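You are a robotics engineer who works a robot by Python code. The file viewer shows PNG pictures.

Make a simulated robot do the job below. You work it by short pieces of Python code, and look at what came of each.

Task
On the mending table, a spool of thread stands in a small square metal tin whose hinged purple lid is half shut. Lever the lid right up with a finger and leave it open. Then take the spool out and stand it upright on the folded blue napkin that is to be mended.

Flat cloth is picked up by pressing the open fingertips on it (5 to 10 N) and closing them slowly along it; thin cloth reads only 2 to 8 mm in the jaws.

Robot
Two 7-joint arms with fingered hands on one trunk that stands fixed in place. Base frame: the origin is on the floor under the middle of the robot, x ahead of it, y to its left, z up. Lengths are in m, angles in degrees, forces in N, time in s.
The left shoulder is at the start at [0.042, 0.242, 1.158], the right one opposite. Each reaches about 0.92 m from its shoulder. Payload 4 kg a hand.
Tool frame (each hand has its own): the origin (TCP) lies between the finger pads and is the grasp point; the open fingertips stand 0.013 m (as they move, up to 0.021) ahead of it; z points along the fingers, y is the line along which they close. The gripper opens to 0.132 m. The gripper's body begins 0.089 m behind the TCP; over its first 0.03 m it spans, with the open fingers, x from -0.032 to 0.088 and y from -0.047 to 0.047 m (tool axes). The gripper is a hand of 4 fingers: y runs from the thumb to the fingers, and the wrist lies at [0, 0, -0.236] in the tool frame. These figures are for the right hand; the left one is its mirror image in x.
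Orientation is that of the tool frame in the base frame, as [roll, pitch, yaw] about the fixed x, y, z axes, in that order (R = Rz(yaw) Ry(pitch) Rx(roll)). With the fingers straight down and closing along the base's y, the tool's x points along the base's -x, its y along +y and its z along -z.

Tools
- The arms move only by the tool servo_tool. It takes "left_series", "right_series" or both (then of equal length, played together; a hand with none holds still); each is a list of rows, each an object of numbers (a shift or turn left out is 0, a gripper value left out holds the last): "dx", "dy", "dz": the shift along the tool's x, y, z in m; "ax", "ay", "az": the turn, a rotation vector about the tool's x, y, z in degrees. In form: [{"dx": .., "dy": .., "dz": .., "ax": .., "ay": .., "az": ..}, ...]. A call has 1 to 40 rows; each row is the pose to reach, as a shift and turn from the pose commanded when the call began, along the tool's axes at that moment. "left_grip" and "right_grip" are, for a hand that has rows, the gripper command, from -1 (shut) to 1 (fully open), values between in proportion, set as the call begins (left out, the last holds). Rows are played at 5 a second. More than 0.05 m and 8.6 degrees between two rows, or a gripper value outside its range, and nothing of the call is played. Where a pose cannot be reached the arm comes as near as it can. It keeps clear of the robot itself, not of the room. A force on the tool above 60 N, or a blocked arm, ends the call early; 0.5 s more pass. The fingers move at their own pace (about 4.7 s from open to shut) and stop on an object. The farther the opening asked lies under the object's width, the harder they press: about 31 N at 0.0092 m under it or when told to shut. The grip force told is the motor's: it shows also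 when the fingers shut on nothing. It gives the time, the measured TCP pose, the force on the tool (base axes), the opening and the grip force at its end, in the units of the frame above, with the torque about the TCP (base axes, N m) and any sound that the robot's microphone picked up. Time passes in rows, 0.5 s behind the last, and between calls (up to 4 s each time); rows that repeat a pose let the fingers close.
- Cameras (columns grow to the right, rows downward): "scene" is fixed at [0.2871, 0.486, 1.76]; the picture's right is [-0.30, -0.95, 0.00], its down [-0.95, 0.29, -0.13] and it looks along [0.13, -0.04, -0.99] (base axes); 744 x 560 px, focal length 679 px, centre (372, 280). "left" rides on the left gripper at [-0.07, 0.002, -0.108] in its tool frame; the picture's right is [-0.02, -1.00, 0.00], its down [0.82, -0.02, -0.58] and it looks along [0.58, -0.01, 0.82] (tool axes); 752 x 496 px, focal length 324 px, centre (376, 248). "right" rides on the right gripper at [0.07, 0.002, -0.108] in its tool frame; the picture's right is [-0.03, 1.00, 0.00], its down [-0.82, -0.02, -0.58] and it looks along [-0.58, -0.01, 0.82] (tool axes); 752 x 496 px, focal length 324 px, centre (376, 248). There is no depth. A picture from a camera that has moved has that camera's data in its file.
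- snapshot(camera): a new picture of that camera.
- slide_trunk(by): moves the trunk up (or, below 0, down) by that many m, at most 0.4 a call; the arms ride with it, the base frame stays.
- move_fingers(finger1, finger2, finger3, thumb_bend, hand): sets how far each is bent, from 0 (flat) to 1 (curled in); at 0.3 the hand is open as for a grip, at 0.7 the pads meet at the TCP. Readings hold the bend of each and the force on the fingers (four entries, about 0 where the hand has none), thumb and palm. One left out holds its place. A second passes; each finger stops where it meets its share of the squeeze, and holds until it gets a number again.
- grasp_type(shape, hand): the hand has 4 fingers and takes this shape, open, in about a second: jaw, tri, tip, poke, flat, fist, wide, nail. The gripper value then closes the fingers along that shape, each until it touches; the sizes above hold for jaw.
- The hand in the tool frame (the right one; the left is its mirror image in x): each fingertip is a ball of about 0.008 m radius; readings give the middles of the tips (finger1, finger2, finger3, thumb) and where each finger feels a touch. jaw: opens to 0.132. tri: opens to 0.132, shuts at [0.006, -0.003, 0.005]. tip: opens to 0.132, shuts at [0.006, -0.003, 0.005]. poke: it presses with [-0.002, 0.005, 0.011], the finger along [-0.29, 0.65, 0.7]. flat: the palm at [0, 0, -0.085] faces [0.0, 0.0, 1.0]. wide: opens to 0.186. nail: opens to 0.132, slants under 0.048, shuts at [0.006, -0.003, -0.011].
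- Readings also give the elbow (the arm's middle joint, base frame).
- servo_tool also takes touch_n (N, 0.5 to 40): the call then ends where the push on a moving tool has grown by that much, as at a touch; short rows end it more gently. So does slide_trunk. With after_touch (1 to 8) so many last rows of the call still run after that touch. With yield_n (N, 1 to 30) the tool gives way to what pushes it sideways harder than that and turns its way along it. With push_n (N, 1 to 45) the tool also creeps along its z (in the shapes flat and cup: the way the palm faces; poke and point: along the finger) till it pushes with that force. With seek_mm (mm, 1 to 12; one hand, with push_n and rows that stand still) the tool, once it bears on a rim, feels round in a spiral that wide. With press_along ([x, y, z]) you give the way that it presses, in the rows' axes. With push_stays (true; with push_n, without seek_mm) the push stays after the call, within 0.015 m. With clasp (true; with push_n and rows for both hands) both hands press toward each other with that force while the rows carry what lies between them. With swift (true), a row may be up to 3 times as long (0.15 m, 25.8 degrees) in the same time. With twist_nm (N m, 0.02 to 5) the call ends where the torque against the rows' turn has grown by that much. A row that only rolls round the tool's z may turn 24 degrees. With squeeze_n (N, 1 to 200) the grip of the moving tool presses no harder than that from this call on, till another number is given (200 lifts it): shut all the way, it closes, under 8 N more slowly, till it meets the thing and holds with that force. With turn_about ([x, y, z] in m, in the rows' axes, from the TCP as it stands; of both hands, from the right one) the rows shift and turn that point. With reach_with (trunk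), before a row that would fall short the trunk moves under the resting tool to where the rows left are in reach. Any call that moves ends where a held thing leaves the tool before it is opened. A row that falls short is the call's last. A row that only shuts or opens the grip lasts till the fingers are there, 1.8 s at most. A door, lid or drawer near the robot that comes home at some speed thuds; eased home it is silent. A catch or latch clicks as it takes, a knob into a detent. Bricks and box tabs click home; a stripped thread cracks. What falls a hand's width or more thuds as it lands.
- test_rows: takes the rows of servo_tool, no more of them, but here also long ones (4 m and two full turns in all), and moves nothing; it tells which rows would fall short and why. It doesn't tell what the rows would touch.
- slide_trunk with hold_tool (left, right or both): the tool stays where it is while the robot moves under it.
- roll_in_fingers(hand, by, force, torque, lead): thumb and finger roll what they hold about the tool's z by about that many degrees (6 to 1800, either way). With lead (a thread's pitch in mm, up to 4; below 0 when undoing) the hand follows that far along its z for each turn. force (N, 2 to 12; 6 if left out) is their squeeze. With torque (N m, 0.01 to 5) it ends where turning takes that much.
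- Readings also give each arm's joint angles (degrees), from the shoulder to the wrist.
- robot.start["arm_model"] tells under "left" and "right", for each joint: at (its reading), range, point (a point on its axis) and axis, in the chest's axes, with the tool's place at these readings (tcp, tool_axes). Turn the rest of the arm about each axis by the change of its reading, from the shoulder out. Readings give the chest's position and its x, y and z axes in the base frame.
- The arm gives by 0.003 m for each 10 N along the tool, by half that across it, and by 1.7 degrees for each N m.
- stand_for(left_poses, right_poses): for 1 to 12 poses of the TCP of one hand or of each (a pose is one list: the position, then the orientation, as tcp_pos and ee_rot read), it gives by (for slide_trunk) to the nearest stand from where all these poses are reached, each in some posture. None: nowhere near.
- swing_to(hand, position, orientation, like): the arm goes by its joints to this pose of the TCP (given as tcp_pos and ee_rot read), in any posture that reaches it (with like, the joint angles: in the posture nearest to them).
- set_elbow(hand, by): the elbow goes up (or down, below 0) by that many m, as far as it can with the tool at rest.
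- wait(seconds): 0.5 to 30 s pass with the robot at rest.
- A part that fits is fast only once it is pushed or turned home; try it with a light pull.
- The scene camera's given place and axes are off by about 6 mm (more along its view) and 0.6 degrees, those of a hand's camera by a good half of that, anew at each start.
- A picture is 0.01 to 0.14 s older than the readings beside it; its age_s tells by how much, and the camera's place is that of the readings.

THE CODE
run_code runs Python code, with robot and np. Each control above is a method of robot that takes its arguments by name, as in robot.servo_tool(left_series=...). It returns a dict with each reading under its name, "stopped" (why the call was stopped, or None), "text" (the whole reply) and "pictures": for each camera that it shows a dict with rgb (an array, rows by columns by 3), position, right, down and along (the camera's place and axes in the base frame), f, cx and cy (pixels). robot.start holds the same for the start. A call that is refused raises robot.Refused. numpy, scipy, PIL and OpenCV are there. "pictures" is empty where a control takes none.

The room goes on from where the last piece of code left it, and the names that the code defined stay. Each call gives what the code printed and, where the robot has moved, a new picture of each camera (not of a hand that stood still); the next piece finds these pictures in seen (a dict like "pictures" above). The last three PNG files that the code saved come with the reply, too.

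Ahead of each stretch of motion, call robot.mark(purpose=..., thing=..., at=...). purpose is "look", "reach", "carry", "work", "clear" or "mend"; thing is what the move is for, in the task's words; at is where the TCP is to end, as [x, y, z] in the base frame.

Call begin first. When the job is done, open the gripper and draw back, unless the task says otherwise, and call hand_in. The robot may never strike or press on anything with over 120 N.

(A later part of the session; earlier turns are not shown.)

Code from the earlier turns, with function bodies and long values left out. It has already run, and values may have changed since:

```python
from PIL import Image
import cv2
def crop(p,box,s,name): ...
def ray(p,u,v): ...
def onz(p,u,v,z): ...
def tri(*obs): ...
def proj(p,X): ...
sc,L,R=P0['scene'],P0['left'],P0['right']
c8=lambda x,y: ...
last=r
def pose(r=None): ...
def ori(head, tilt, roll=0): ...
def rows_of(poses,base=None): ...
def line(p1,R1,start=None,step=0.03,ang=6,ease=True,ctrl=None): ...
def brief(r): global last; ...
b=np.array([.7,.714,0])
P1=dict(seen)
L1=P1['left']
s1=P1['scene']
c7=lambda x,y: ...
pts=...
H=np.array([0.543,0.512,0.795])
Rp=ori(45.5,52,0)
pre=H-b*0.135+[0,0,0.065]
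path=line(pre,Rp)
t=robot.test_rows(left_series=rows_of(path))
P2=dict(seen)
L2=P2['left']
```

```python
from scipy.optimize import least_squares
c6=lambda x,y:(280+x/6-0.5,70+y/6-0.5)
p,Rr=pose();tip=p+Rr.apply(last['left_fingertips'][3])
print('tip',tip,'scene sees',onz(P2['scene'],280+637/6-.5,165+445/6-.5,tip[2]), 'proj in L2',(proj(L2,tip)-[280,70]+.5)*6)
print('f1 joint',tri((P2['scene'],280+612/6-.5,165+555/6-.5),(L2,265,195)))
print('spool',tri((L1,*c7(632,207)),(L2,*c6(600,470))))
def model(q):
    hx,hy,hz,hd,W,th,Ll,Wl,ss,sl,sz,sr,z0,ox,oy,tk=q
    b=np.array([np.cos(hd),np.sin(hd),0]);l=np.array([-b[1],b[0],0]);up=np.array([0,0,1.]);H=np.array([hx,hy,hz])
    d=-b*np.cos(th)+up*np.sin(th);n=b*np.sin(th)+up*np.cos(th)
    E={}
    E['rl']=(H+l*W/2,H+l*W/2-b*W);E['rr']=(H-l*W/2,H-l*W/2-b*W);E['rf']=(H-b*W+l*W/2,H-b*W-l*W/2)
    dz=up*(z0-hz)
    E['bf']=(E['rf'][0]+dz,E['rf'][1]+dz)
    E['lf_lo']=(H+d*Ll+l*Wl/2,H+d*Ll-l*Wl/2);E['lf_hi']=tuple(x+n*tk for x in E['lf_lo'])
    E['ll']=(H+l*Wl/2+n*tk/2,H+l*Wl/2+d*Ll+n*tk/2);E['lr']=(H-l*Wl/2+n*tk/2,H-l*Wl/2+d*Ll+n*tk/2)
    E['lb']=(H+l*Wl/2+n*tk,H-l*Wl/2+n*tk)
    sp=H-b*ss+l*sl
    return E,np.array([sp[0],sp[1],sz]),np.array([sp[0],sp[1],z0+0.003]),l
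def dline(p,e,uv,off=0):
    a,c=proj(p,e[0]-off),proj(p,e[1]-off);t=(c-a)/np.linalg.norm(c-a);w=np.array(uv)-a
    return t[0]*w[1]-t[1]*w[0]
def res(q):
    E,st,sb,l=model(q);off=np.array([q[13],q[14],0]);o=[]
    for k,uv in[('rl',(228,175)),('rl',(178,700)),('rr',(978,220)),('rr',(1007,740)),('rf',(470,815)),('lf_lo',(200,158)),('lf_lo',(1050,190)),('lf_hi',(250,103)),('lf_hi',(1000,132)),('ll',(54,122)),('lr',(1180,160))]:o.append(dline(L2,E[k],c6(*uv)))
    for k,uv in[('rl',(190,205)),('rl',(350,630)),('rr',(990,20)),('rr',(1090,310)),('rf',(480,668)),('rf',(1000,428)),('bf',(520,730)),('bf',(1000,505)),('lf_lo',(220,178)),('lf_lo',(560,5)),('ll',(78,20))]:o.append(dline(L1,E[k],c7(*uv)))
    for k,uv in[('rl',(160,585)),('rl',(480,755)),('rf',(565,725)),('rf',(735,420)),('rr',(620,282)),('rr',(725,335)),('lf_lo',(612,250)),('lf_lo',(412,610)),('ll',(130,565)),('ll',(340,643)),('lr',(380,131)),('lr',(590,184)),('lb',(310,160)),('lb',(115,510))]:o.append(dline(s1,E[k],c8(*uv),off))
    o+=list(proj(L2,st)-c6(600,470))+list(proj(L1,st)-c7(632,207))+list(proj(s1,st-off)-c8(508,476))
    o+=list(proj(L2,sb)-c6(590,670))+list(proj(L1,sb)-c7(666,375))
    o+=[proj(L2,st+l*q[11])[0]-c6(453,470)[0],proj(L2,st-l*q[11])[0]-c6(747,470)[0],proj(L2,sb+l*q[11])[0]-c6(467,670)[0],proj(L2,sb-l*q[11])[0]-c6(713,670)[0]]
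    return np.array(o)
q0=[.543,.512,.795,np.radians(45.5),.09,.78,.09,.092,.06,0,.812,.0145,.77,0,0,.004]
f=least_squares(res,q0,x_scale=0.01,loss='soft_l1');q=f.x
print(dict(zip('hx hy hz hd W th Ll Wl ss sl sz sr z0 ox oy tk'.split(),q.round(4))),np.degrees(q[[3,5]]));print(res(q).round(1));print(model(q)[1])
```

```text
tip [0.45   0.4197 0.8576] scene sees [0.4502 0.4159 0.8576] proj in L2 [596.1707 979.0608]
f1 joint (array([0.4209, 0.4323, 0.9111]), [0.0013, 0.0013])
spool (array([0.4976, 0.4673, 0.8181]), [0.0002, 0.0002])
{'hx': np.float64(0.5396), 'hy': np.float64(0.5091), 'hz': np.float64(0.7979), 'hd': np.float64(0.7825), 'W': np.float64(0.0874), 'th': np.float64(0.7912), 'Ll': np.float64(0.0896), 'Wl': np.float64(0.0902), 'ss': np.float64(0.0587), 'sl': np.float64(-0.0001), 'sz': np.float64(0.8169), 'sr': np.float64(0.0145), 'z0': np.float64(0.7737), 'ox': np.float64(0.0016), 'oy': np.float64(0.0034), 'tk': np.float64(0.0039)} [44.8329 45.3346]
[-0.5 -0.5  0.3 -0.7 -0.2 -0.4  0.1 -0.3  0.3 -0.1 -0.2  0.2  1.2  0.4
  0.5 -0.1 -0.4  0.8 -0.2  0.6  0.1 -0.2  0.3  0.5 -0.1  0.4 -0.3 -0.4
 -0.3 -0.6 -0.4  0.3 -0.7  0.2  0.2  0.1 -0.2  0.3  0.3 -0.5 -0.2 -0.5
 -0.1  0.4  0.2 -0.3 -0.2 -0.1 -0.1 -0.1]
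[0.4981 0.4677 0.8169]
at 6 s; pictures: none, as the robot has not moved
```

```python
Q=q.copy();H=Q[:3].copy();hd=Q[3];b=np.array([np.cos(hd),np.sin(hd),0]);up=np.array([0,0,1.]);l=np.cross(up,b)
tipT=np.array([0.0,-0.0006,0.0045])
def lever(th,rho=0.076,tilt=52):
    t=np.radians(th);d=-b*np.cos(t)+up*np.sin(t);n=b*np.sin(t)+up*np.cos(t)
    Rr=ori(45,tilt)
    return H+d*rho-n*0.008+l*0.003-Rr.apply(tipT),Rr
pe,Re=lever(38)
robot.mark(purpose="reach",thing="purple lid of the tin",at=pe.tolist())
path=line(pe,Re,step=0.016,ctrl=pe-b*0.03+up*0.003)
arc=[lever(t) for t in np.arange(42,76,4)]
t=robot.test_rows(left_series=rows_of(path+arc+[lever(t) for t in range(80,125,5)]));print(t['text'])
if 'every row is in reach' in t['text']:
    r=robot.servo_tool(left_series=rows_of(path));brief(r);cmd=path[-1]
    robot.mark(purpose="work",thing="purple lid of the tin",at=arc[-1][0].tolist())
    r=robot.servo_tool(left_series=rows_of(arc),touch_n=5);brief(r);cmd=arc[-1]
```

```text
every row is in reach
left fingertips at the last pose, as now bent (base frame): [[0.538, 0.53, 0.905], [0.523, 0.513, 0.876], [0.538, 0.498, 0.876], [0.56, 0.534, 0.867]]
stopped None
t: 7.1
left_tcp_pos: [0.4877, 0.4647, 0.8415]
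left_ee_rot: [180.0, 51.8, -135.2]
left_contact_force: [0.2, -0.1, -0.4]
left_ft_torque: [-0.03, -0.01, -0.03]
left_opening: 0.0
left_gripper_force: 0.0
left_shape: poke
left_bend: [0.8, 0.81, 0.8, 0.31]
left_finger forces: [0.0, 0.1, 0.0, 0.0, 0.0, 0.0]
left_fingertips: [[-0.0174, 0.013, -0.0323], [0.0189, 0.0111, -0.033], [0.0173, -0.01, -0.0331], [0.0003, -0.0009, 0.0047]]
left_joint angles: [-56.8, 127.2, 18.7, 125.3, -153.5, 75.2, 50.8]
left_elbow: [0.2527, 0.5183, 1.2388]
left joints allow a turn about the tool's z of: [240.0, -130.0]
stopped None
t: 9.3
left_tcp_pos: [0.5154, 0.4887, 0.8716]
left_ee_rot: [179.9, 51.7, -135.0]
left_contact_force: [0.1, 0.2, 0.4]
left_ft_torque: [-0.03, -0.03, 0.02]
left_opening: 0.0
left_gripper_force: 0.0
left_shape: poke
left_bend: [0.8, 0.81, 0.8, 0.31]
left_finger forces: [0.0, 0.1, 0.0, 0.0, 0.1, 0.1]
left_fingertips: [[-0.0174, 0.013, -0.0323], [0.0189, 0.0111, -0.033], [0.0173, -0.01, -0.0331], [0.0003, -0.0009, 0.0047]]
left_joint angles: [-50.0, 125.3, 17.1, 121.7, -149.7, 69.9, 43.6]
left_elbow: [0.2322, 0.5273, 1.2541]
left joints allow a turn about the tool's z of: [230.0, -140.0]
at 9 s; pictures: scene, left
```

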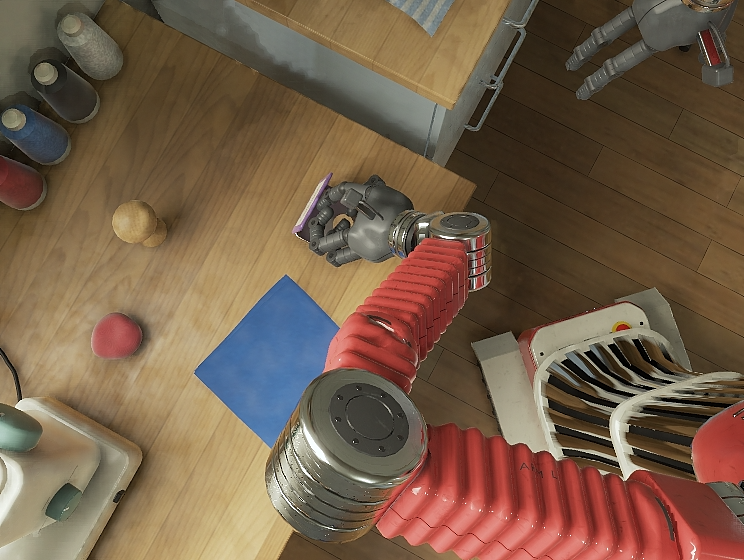

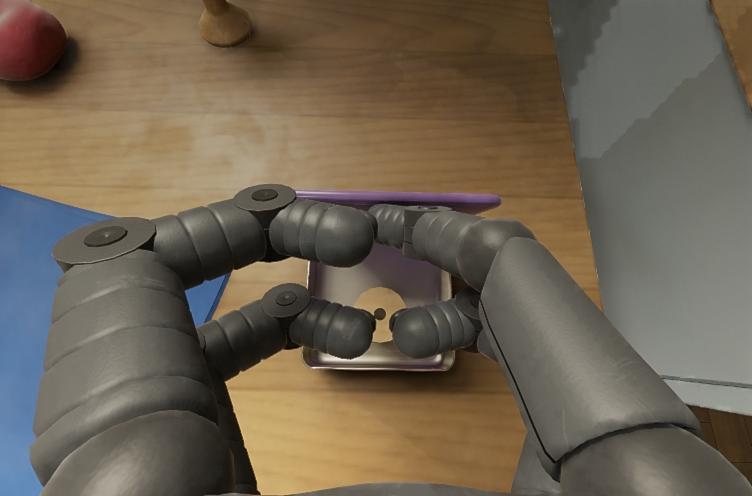

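```python
def overlay(p,th,box,s,name,scene=False,qq=None):
    q=(Q if qq is None else qq).copy();q[5]=np.radians(th);E,st,sb,l=model(q)
    off=np.array([q[13],q[14],0]) if scene else 0
    im=np.array(Image.fromarray(p['rgb']).crop(box).resize(((box[2]-box[0])*s,(box[3]-box[1])*s),Image.BICUBIC))
    f=lambda X:tuple(int(v) for v in (proj(p,X-off)+.5-box[:2])*s)
    for k,e in E.items():cv2.line(im,f(e[0]),f(e[1]),(0,255,0),1)
    cv2.circle(im,f(st),4,(255,0,0),1)
    Image.fromarray(im).save(name)
P3=dict(seen)
overlay(seen['left'],76,(260,170,520,390),4,'a.png');overlay(seen['scene'],76,(270,155,400,285),7,'b.png',True)
```

```text
at 9 s; pictures: a.png, b.png
```

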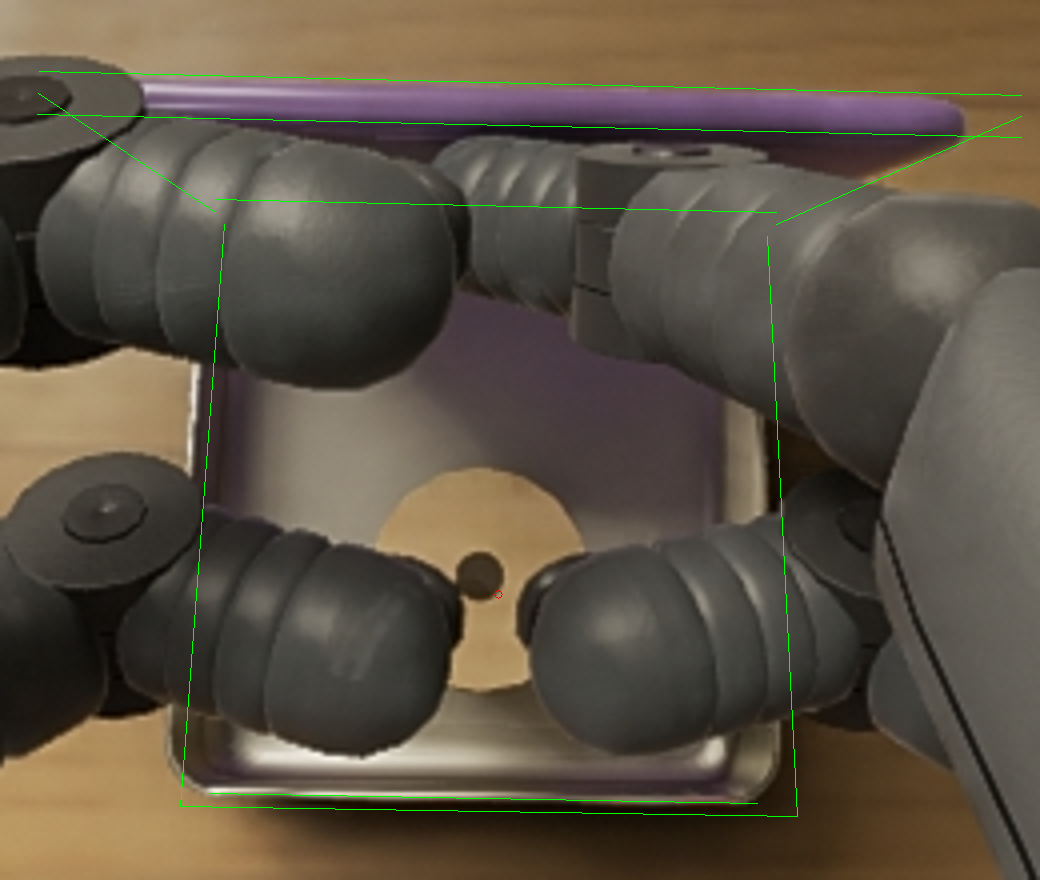

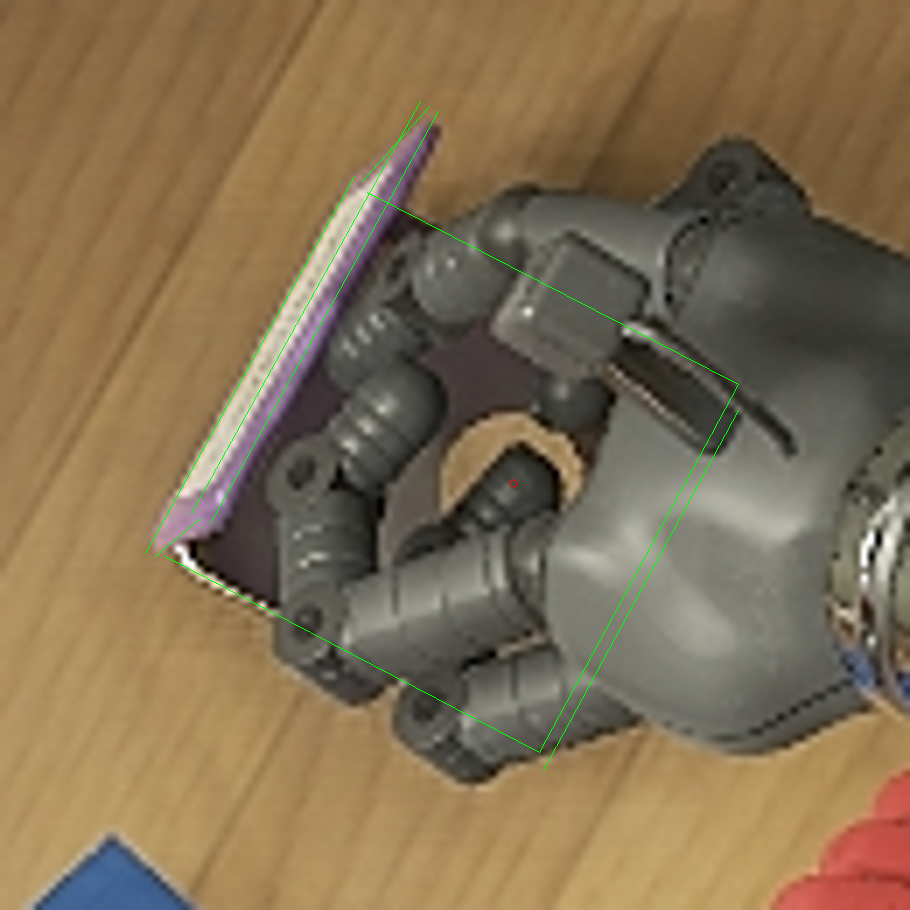

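```python
arc=[lever(t) for t in np.arange(78,103,4)]
robot.mark(purpose="work",thing="purple lid of the tin",at=arc[-1][0].tolist())
r=robot.servo_tool(left_series=rows_of(arc,cmd),touch_n=2.5);brief(r);cmd=arc[-1]
print(r['pictures'].keys())
```

```text
stopped None
t: 11.3
left_tcp_pos: [0.5428, 0.5137, 0.8764]
left_ee_rot: [179.9, 51.7, -135.3]
left_contact_force: [-0.1, -0.4, 0.5]
left_ft_torque: [-0.01, 0.01, -0.04]
left_opening: 0.0
left_gripper_force: 0.0
left_shape: poke
left_bend: [0.8, 0.81, 0.8, 0.31]
left_finger forces: [0.0, 0.1, 0.1, 0.1, 0.0, 0.0]
left_fingertips: [[-0.0174, 0.013, -0.0323], [0.0189, 0.0111, -0.033], [0.0173, -0.01, -0.0331], [0.0003, -0.0009, 0.0047]]
left_joint angles: [-49.4, 125.2, 17.0, 115.4, -148.0, 64.3, 39.5]
left_elbow: [0.2304, 0.5281, 1.2559]
left joints allow a turn about the tool's z of: [230.0, -140.0]
dict_keys([])
at 11 s; pictures: scene, left
```

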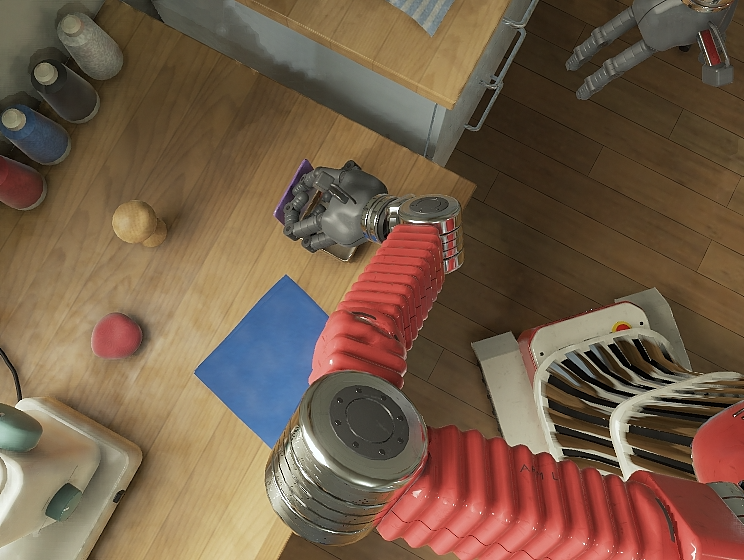

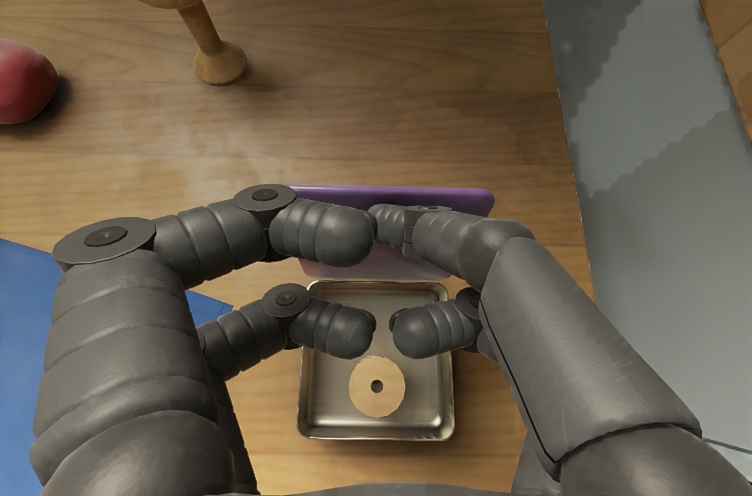

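```python
P4=dict(seen)
overlay(seen['left'],102,(260,170,520,480),3,'a.png');overlay(seen['scene'],102,(260,145,390,275),7,'b.png',True)
```

```text
at 11 s; pictures: a.png, b.png
```

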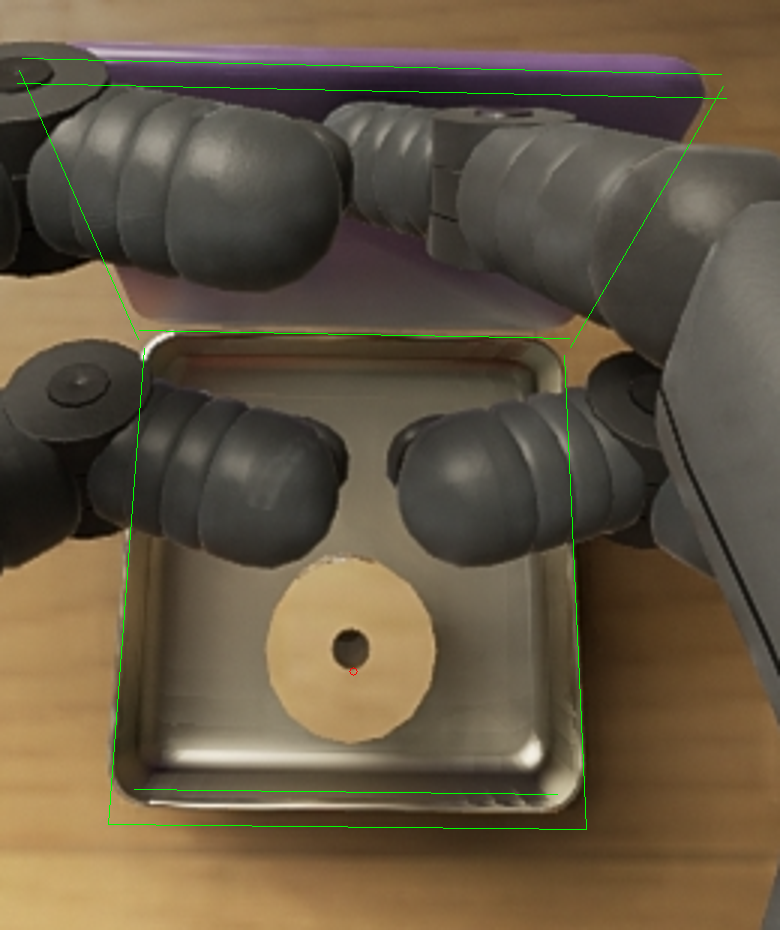

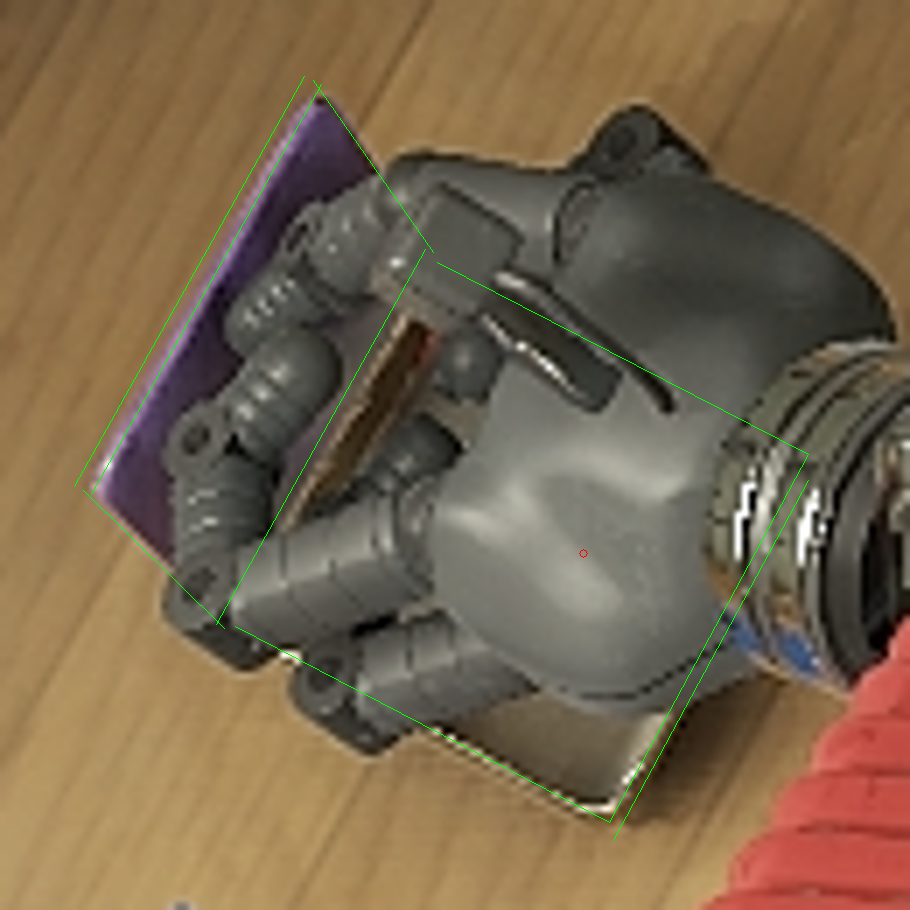

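```python
arc=[lever(t) for t in (105,108,110,112)]
robot.mark(purpose="work",thing="purple lid of the tin",at=arc[-1][0].tolist())
r=robot.servo_tool(left_series=rows_of(arc,cmd),touch_n=2);brief(r);cmd=arc[-1]
a=robot.snapshot(camera='left')['pictures']['left'];c=robot.snapshot(camera='scene')['pictures']['scene']
P5={'left':a,'scene':c}
overlay(a,111,(260,170,520,480),3,'a.png');overlay(c,111,(260,145,390,275),7,'b.png',True)
```

```text
stopped None
t: 12.5
left_tcp_pos: [0.5499, 0.5239, 0.8735]
left_ee_rot: [179.9, 51.7, -135.3]
left_contact_force: [0.1, -0.3, 1.3]
left_ft_torque: [-0.03, 0.01, 0.01]
left_opening: 0.0
left_gripper_force: 0.0
left_shape: poke
left_bend: [0.8, 0.81, 0.8, 0.31]
left_finger forces: [0.1, 0.0, 0.0, 0.1, 0.0, 0.0]
left_fingertips: [[-0.0174, 0.013, -0.0323], [0.0189, 0.0111, -0.033], [0.0173, -0.01, -0.0331], [0.0003, -0.0009, 0.0047]]
left_joint angles: [-50.1, 125.2, 17.0, 113.1, -148.0, 62.4, 38.8]
left_elbow: [0.2307, 0.5267, 1.252]
left joints allow a turn about the tool's z of: [230.0, -140.0]
at 12 s; pictures: scene, left, a.png, b.png
```

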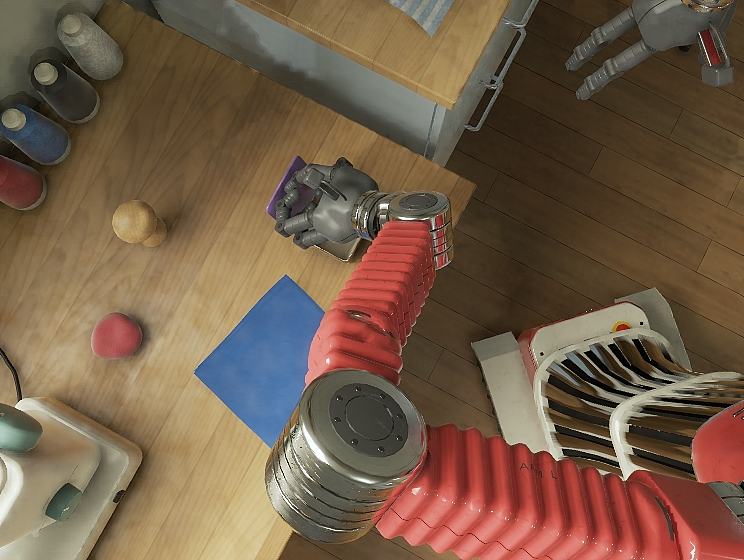

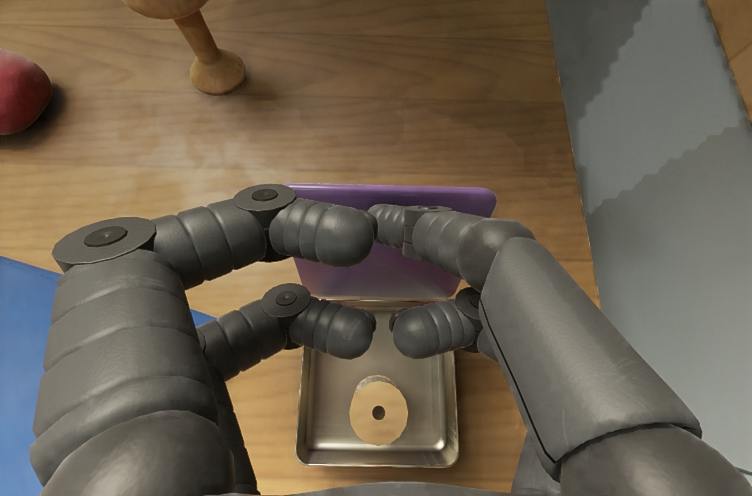

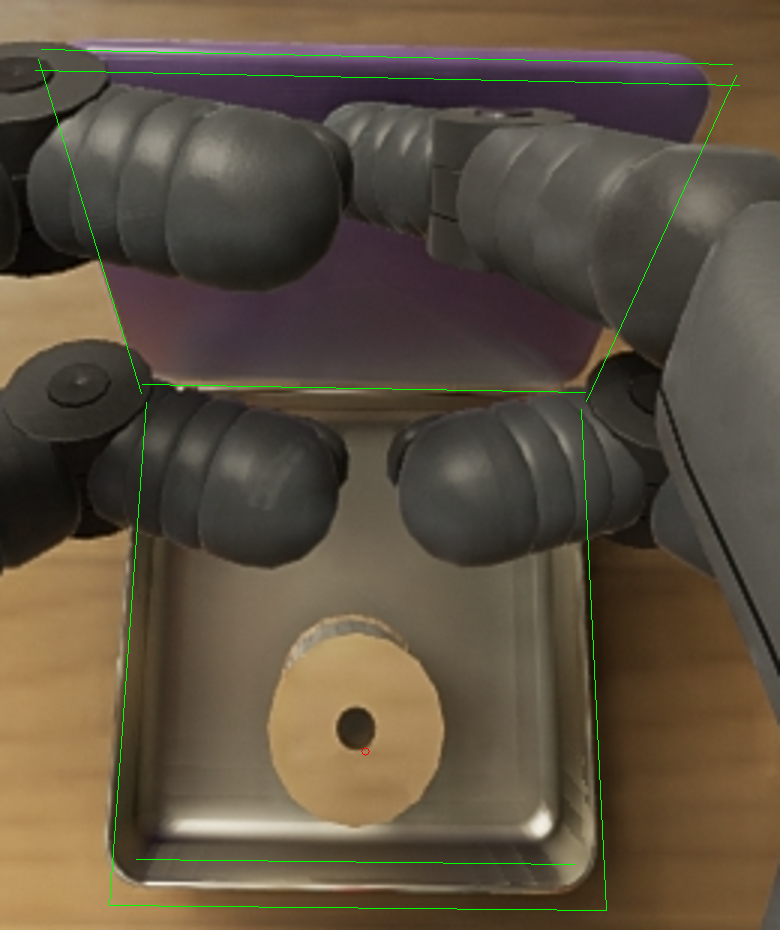

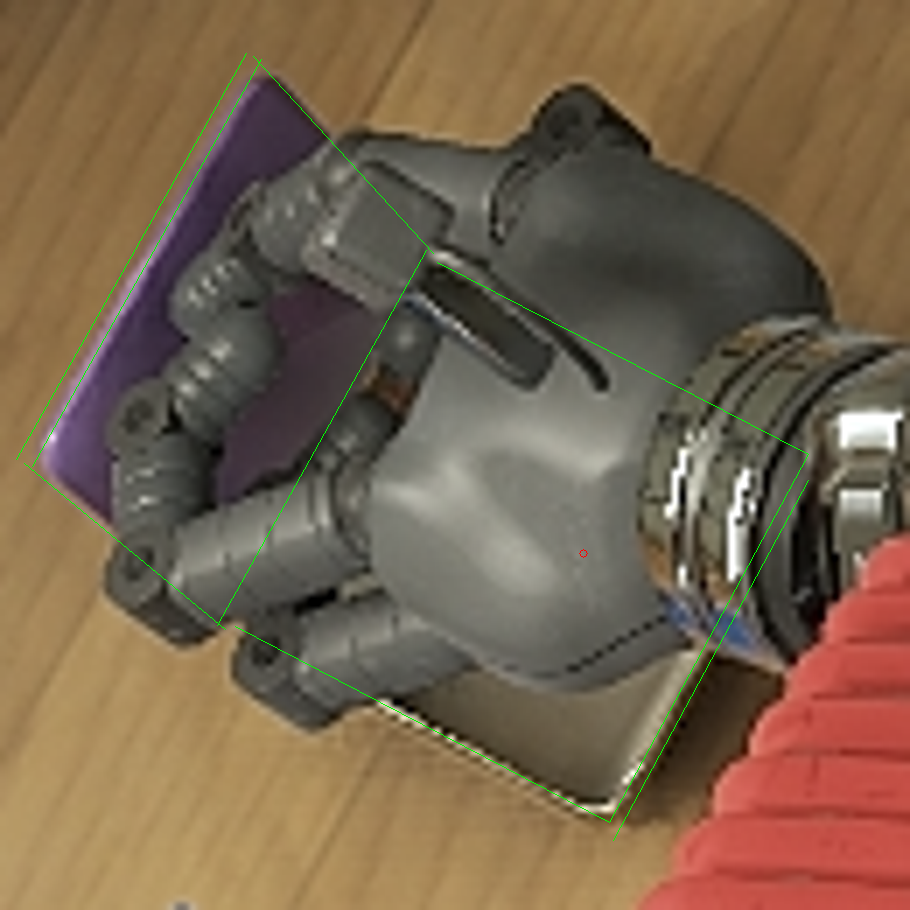

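```python
def shift(a,c,box):
    g=lambda p:cv2.cvtColor(p['rgb'],cv2.COLOR_RGB2GRAY).astype(np.float32)
    x0,y0,x1,y1=box
    w=np.array([[1,0,x0],[0,1,y0]],np.float32)
    cc,w=cv2.findTransformECC(g(a)[y0:y1,x0:x1],g(c),w,cv2.MOTION_TRANSLATION,(3,100,1e-6),None,1)
    return round(cc,3),w[:,2]-[x0,y0]
bx=(334,252,356,268)
print(shift(P2['scene'],P4['scene'],bx),shift(P2['scene'],P5['scene'],bx))
arc=[lever(t) for t in (114,116,117)]
robot.mark(purpose="work",thing="purple lid of the tin",at=arc[-1][0].tolist())
r=robot.servo_tool(left_series=rows_of(arc,cmd),touch_n=2);brief(r);cmd=arc[-1]
a=robot.snapshot(camera='left')['pictures']['left'];c=robot.snapshot(camera='scene')['pictures']['scene']
P6={'left':a,'scene':c}
print(shift(P2['scene'],c,bx))
overlay(a,115,(260,170,520,490),3,'a.png');overlay(c,115,(250,145,380,275),7,'b.png',True)
```

```text
(0.91, array([0.0323, 0.0159])) (0.909, array([0.0337, 0.0201]))
stopped None
t: 13.4
left_tcp_pos: [0.5558, 0.5282, 0.8723]
left_ee_rot: [179.9, 51.7, -135.3]
left_contact_force: [0.3, 0.7, -0.3]
left_ft_torque: [0.03, -0.02, -0.01]
left_opening: 0.0
left_gripper_force: 0.0
left_shape: poke
left_bend: [0.8, 0.81, 0.8, 0.31]
left_finger forces: [0.0, 0.0, 0.1, 0.0, 0.0, 0.0]
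left_fingertips: [[-0.0174, 0.013, -0.0323], [0.0189, 0.0111, -0.033], [0.0173, -0.01, -0.0331], [0.0003, -0.0009, 0.0047]]
left_joint angles: [-50.8, 125.4, 17.3, 111.6, -147.9, 61.4, 38.5]
left_elbow: [0.2314, 0.5256, 1.2576]
left joints allow a turn about the tool's z of: [230.0, -140.0]
(0.887, array([0.0607, 0.0046]))
at 13 s; pictures: scene, left, a.png, b.png
```

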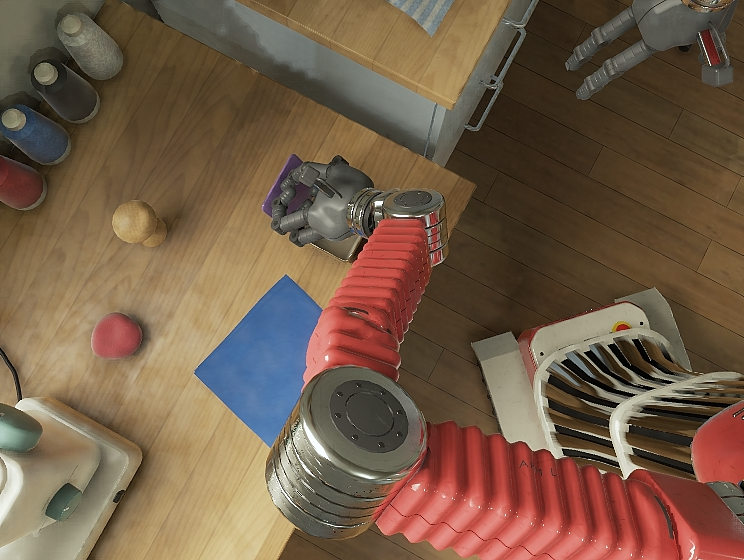

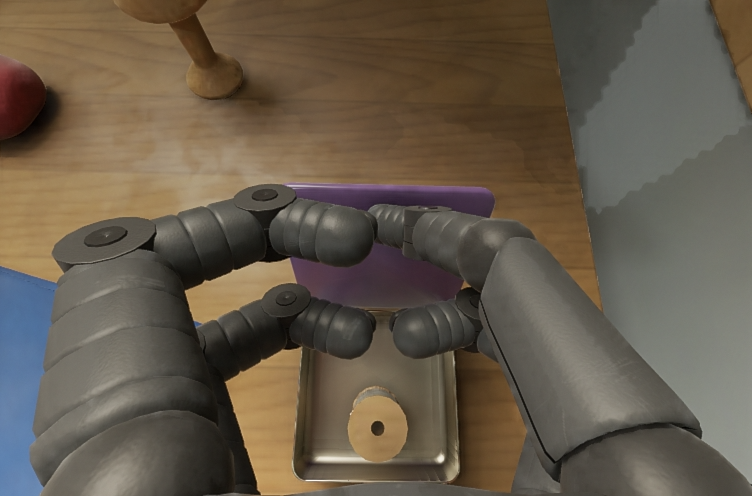

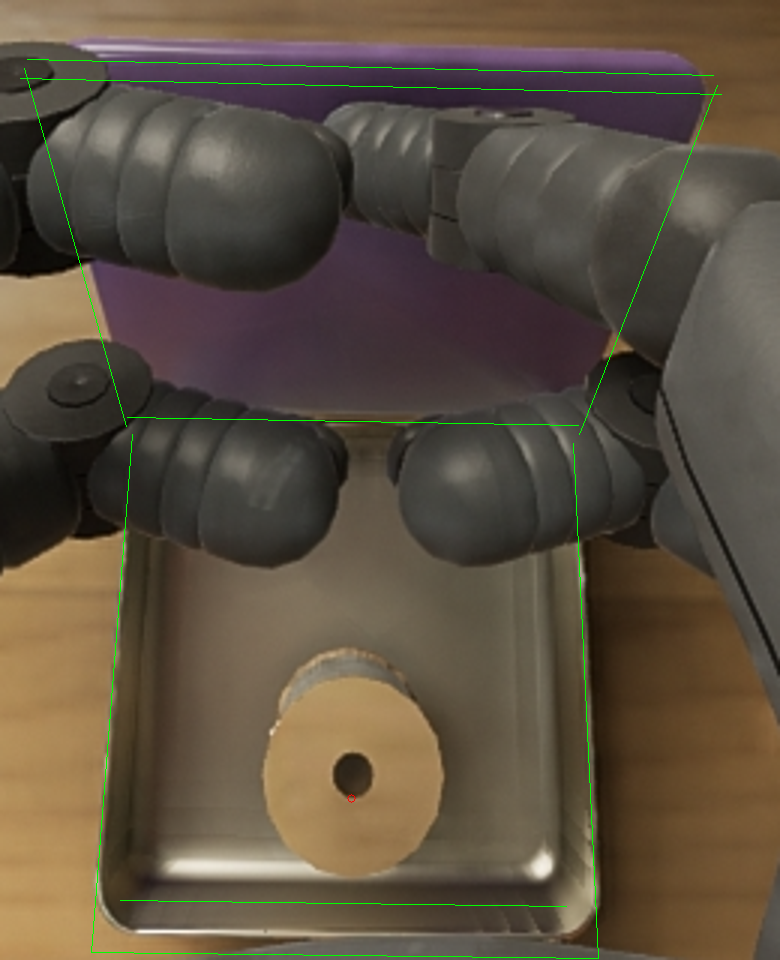

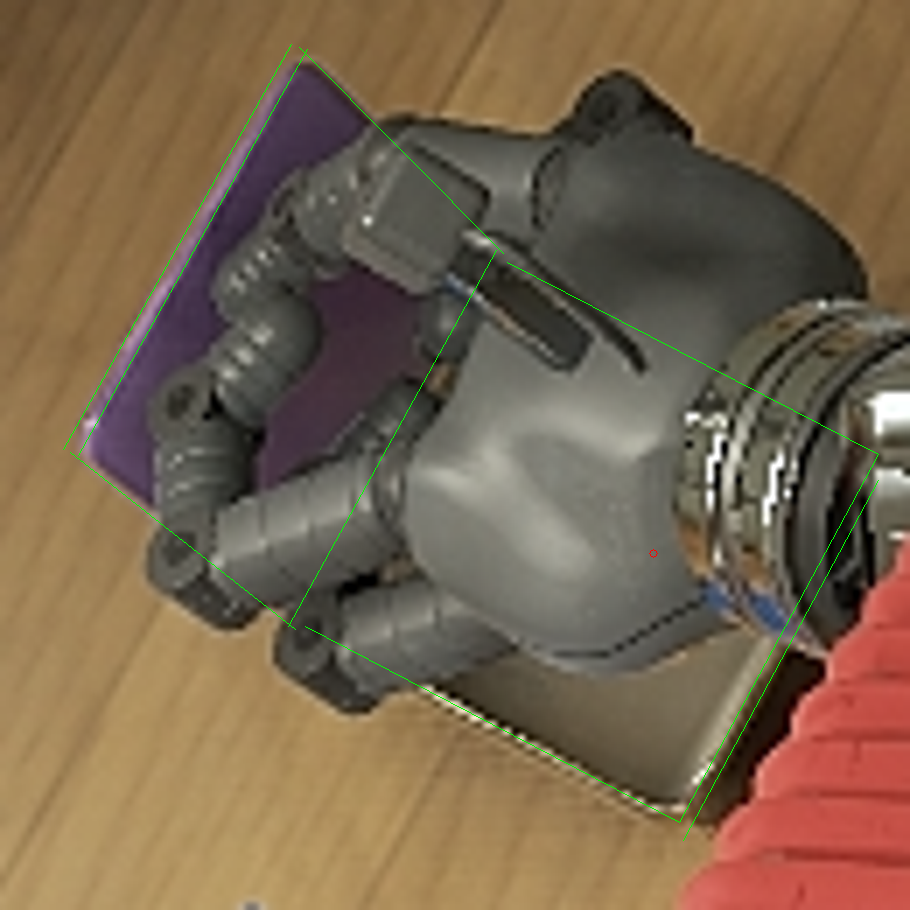

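```python
arc=[lever(t) for t in (120,123,125)]
robot.mark(purpose="work",thing="purple lid of the tin",at=arc[-1][0].tolist())
r=robot.servo_tool(left_series=rows_of(arc,cmd),touch_n=2);brief(r);cmd=arc[-1]
a=robot.snapshot(camera='left')['pictures']['left'];c=robot.snapshot(camera='scene')['pictures']['scene']
P7={'left':a,'scene':c}
print(shift(P6['scene'],c,bx))
overlay(a,123,(260,170,520,496),3,'a.png');overlay(c,123,(250,145,380,275),7,'b.png',True)
```

```text
stopped None
t: 14.4
left_tcp_pos: [0.5626, 0.5344, 0.8673]
left_ee_rot: [179.9, 51.7, -135.3]
left_contact_force: [0.0, 0.1, 0.5]
left_ft_torque: [0.01, 0.0, 0.03]
left_opening: 0.0
left_gripper_force: 0.1
left_shape: poke
left_bend: [0.8, 0.81, 0.8, 0.31]
left_finger forces: [0.0, 0.1, 0.1, 0.0, 0.2, 0.1]
left_fingertips: [[-0.0174, 0.013, -0.0323], [0.0189, 0.0111, -0.033], [0.0173, -0.01, -0.0331], [0.0003, -0.0009, 0.0047]]
left_joint angles: [-51.9, 125.7, 17.6, 109.4, -147.9, 59.8, 38.2]
left_elbow: [0.2349, 0.5257, 1.2558]
left joints allow a turn about the tool's z of: [230.0, -140.0]
Traceback (most recent call last):
  File "code18", line 7, in <module>
    print(shift(P6['scene'],c,bx))
          ~~~~~^^^^^^^^^^^^^^^^^^
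  File "code17", line 6, in shift
    cc,w=cv2.findTransformECC(g(a)[y0:y1,x0:x1],g(c),w,cv2.MOTION_TRANSLATION,(3,100,1e-6),None,1)
         ~~~~~~~~~~~~~~~~~~~~^^^^^^^^^^^^^^^^^^^^^^^^^^^^^^^^^^^^^^^^^^^^^^^^^^^^^^^^^^^^^^^^^^^^^
cv2.error: OpenCV(4.12.0) /io/opencv/modules/video/src/ecc.cpp:589: error: (-7:Iterations do not converge) The algorithm stopped before its convergence. The correlation is going to be minimized. Images may be uncorrelated or non-overlapped in function 'findTransformECC'
at 14 s; pictures: scene, left
```

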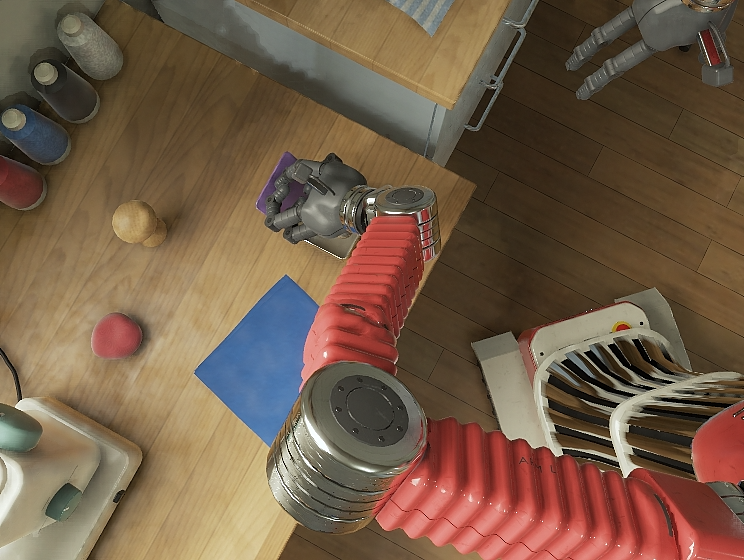

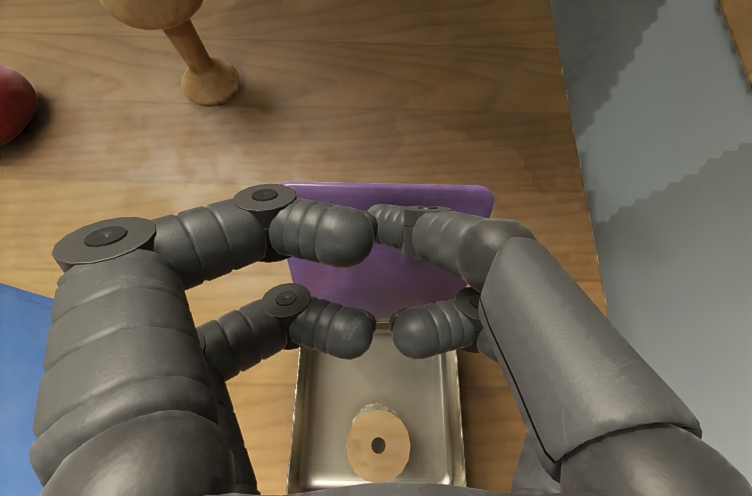

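```python
overlay(a,123,(260,170,520,496),3,'a.png');overlay(c,123,(250,145,380,275),7,'b.png',True)
```

```text
at 14 s; pictures: a.png, b.png
```

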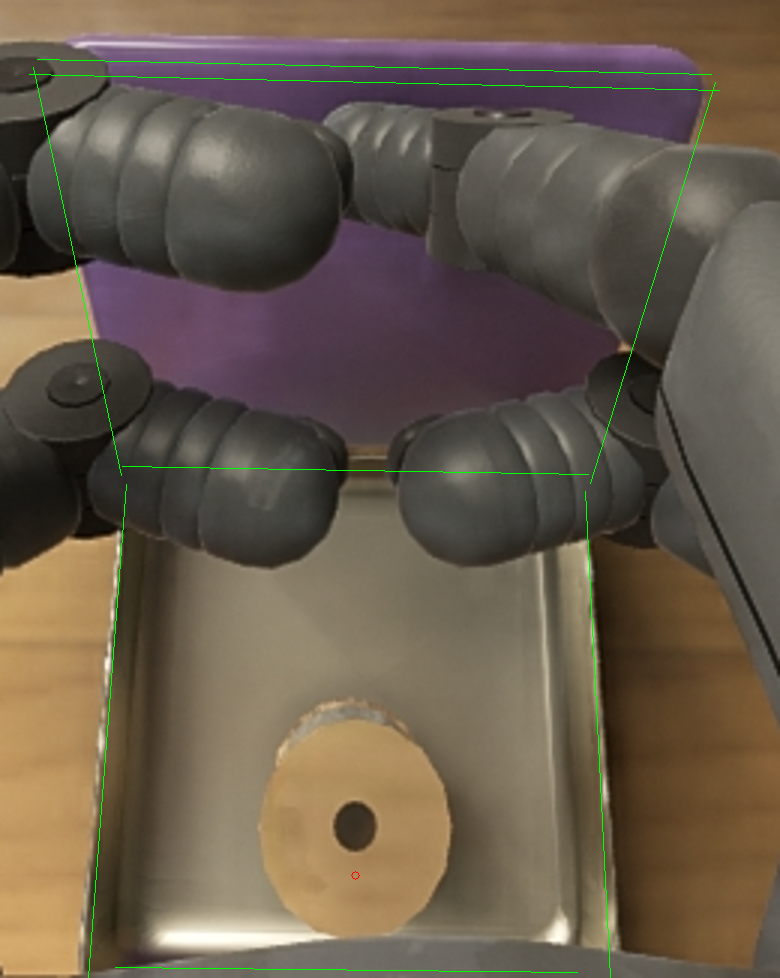

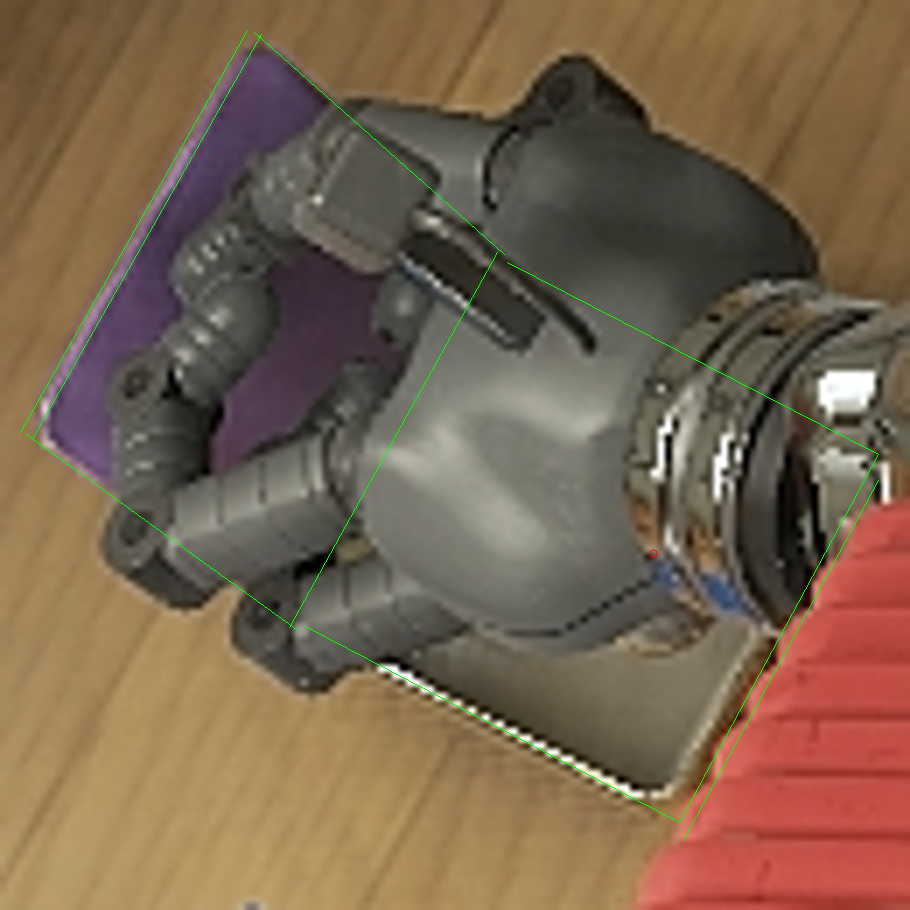

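```python
back=[lever(t) for t in (123.5,122,120.5,119,117.5,115.5,112,106)]
sp=np.array([0.4995,0.4695,0.817])
Rg=ori(45,0)
pre=sp+up*0.06-b*0.006
path=back+line(pre,Rg,start=back[-1],ang=6.5,ctrl=(back[-1][0]+pre)/2+up*0.015)
t=robot.test_rows(left_series=rows_of(path+line(pre-up*0.07,Rg,start=path[-1]),cmd));print(t['text'])
if 'every row is in reach' in t['text']:
    robot.mark(purpose="reach",thing="spool of thread",at=pre.tolist())
    r=robot.servo_tool(left_series=rows_of(path,cmd));cmd=path[-1];print(r['stopped'],[x for x in r['text'].split('\n') if 'sound' in x or 'reach' in x])
    r=robot.grasp_type(shape='tri',hand='left');brief(r)
```

```text
every row is in reach
left fingertips at the last pose, as now bent (base frame): [[0.5, 0.486, 0.839], [0.476, 0.46, 0.839], [0.491, 0.444, 0.839], [0.496, 0.465, 0.801]]
None []
stopped None
t: 18.9
left_tcp_pos: [0.4963, 0.4646, 0.877]
left_ee_rot: [179.8, -0.2, -135.0]
left_contact_force: [1.2, 0.5, -0.2]
left_ft_torque: [0.02, -0.02, 0.02]
left_opening: 0.1302
left_gripper_force: 0.1
left_shape: tri
left_bend: [0.31, 0.32, 0.31, 0.31]
left_finger forces: [0.0, 0.0, 0.0, 0.0, 0.0, 0.0]
left_fingertips: [[-0.0174, 0.0718, 0.0058], [0.0178, 0.0708, 0.006], [0.0179, -0.072, 0.0064], [-0.0171, -0.0718, 0.0073]]
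left_joint angles: [-44.2, 123.5, 23.0, 94.3, -67.8, 59.7, -26.2]
left_elbow: [0.212, 0.5302, 1.2697]
at 19 s; pictures: scene, left
```

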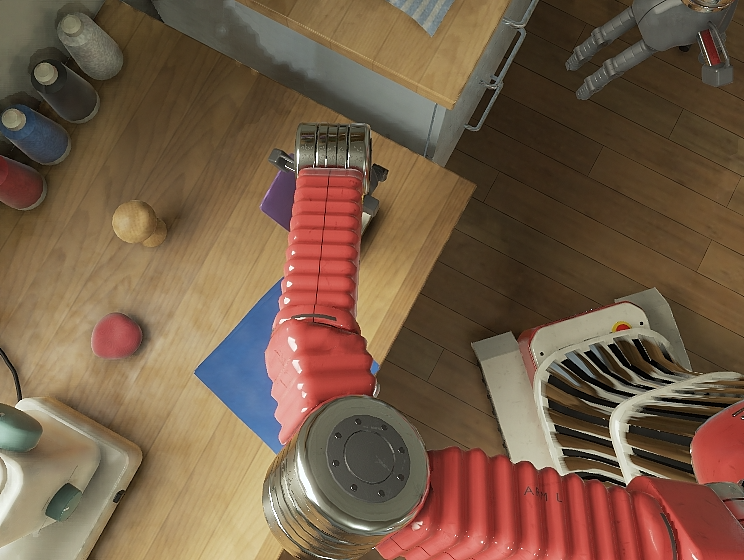

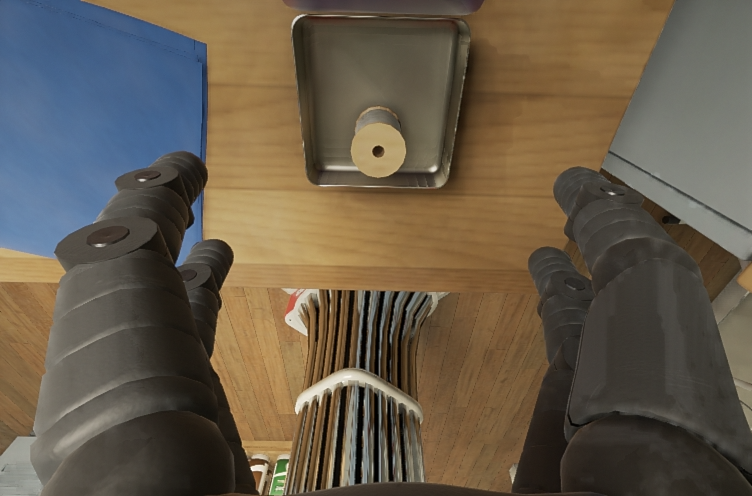

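```python
P8=dict(seen);L8=P8['left']
def hole(p,u,v,w=11):
    g=cv2.cvtColor(p['rgb'],cv2.COLOR_RGB2GRAY).astype(float)[v-w:v+w+1,u-w:u+w+1]
    m=g<np.median(g)-25;yy,xx=np.nonzero(m);return xx.mean()+u-w,yy.mean()+v-w
h8=hole(L8,378,151);h4=hole(P4['left'],377,386);h5=hole(P5['left'],378,412);h6=hole(P6['left'],377,428)
print(h8,h4,h5,h6)
obs=[(L1,*c7(632,207)),(L2,*c6(600,470)),(P4['left'],*h4),(P5['left'],*h5),(P6['left'],*h6)]
print(tri(*obs),tri(*obs,(L8,*h8)),tri(obs[1],(L8,*h8)))
for z in(0.812,0.815,0.818):print([onz(*o,z)[:2] for o in obs],onz(L8,*h8,z))
overlay(L8,117,(270,0,500,210),4,'a.png');overlay(P8['scene'],117,(250,145,380,275),7,'b.png',True)
```

```text
(np.float64(377.8099173553719), np.float64(151.04132231404958)) (np.float64(376.45588235294116), np.float64(385.875)) (np.float64(378.11038961038963), np.float64(412.512987012987)) (np.float64(377.23312883435585), np.float64(427.97546012269936))
(array([0.4997, 0.4697, 0.8126]), [0.0008, 0.0007, 0.0006, 0.0012, 0.0006]) (array([0.5007, 0.4704, 0.8095]), [0.0006, 0.0013, 0.001, 0.0023, 0.0021, 0.0044]) (array([0.5036, 0.4727, 0.8065]), [0.0, 0.0])
[array([0.4997, 0.4691]), array([0.5008, 0.4701]), array([0.5   , 0.4701]), array([0.4987, 0.4704]), array([0.4999, 0.469 ])] [0.5049 0.474  0.812 ]
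[array([0.4985, 0.4682]), array([0.4993, 0.4687]), array([0.5002, 0.4704]), array([0.4991, 0.4708]), array([0.5004, 0.4695])] [0.5056 0.4748 0.815 ]
[array([0.4974, 0.4674]), array([0.4978, 0.4672]), array([0.5004, 0.4707]), array([0.4994, 0.4713]), array([0.5008, 0.4701])] [0.5063 0.4755 0.818 ]
at 19 s; pictures: a.png, b.png
```

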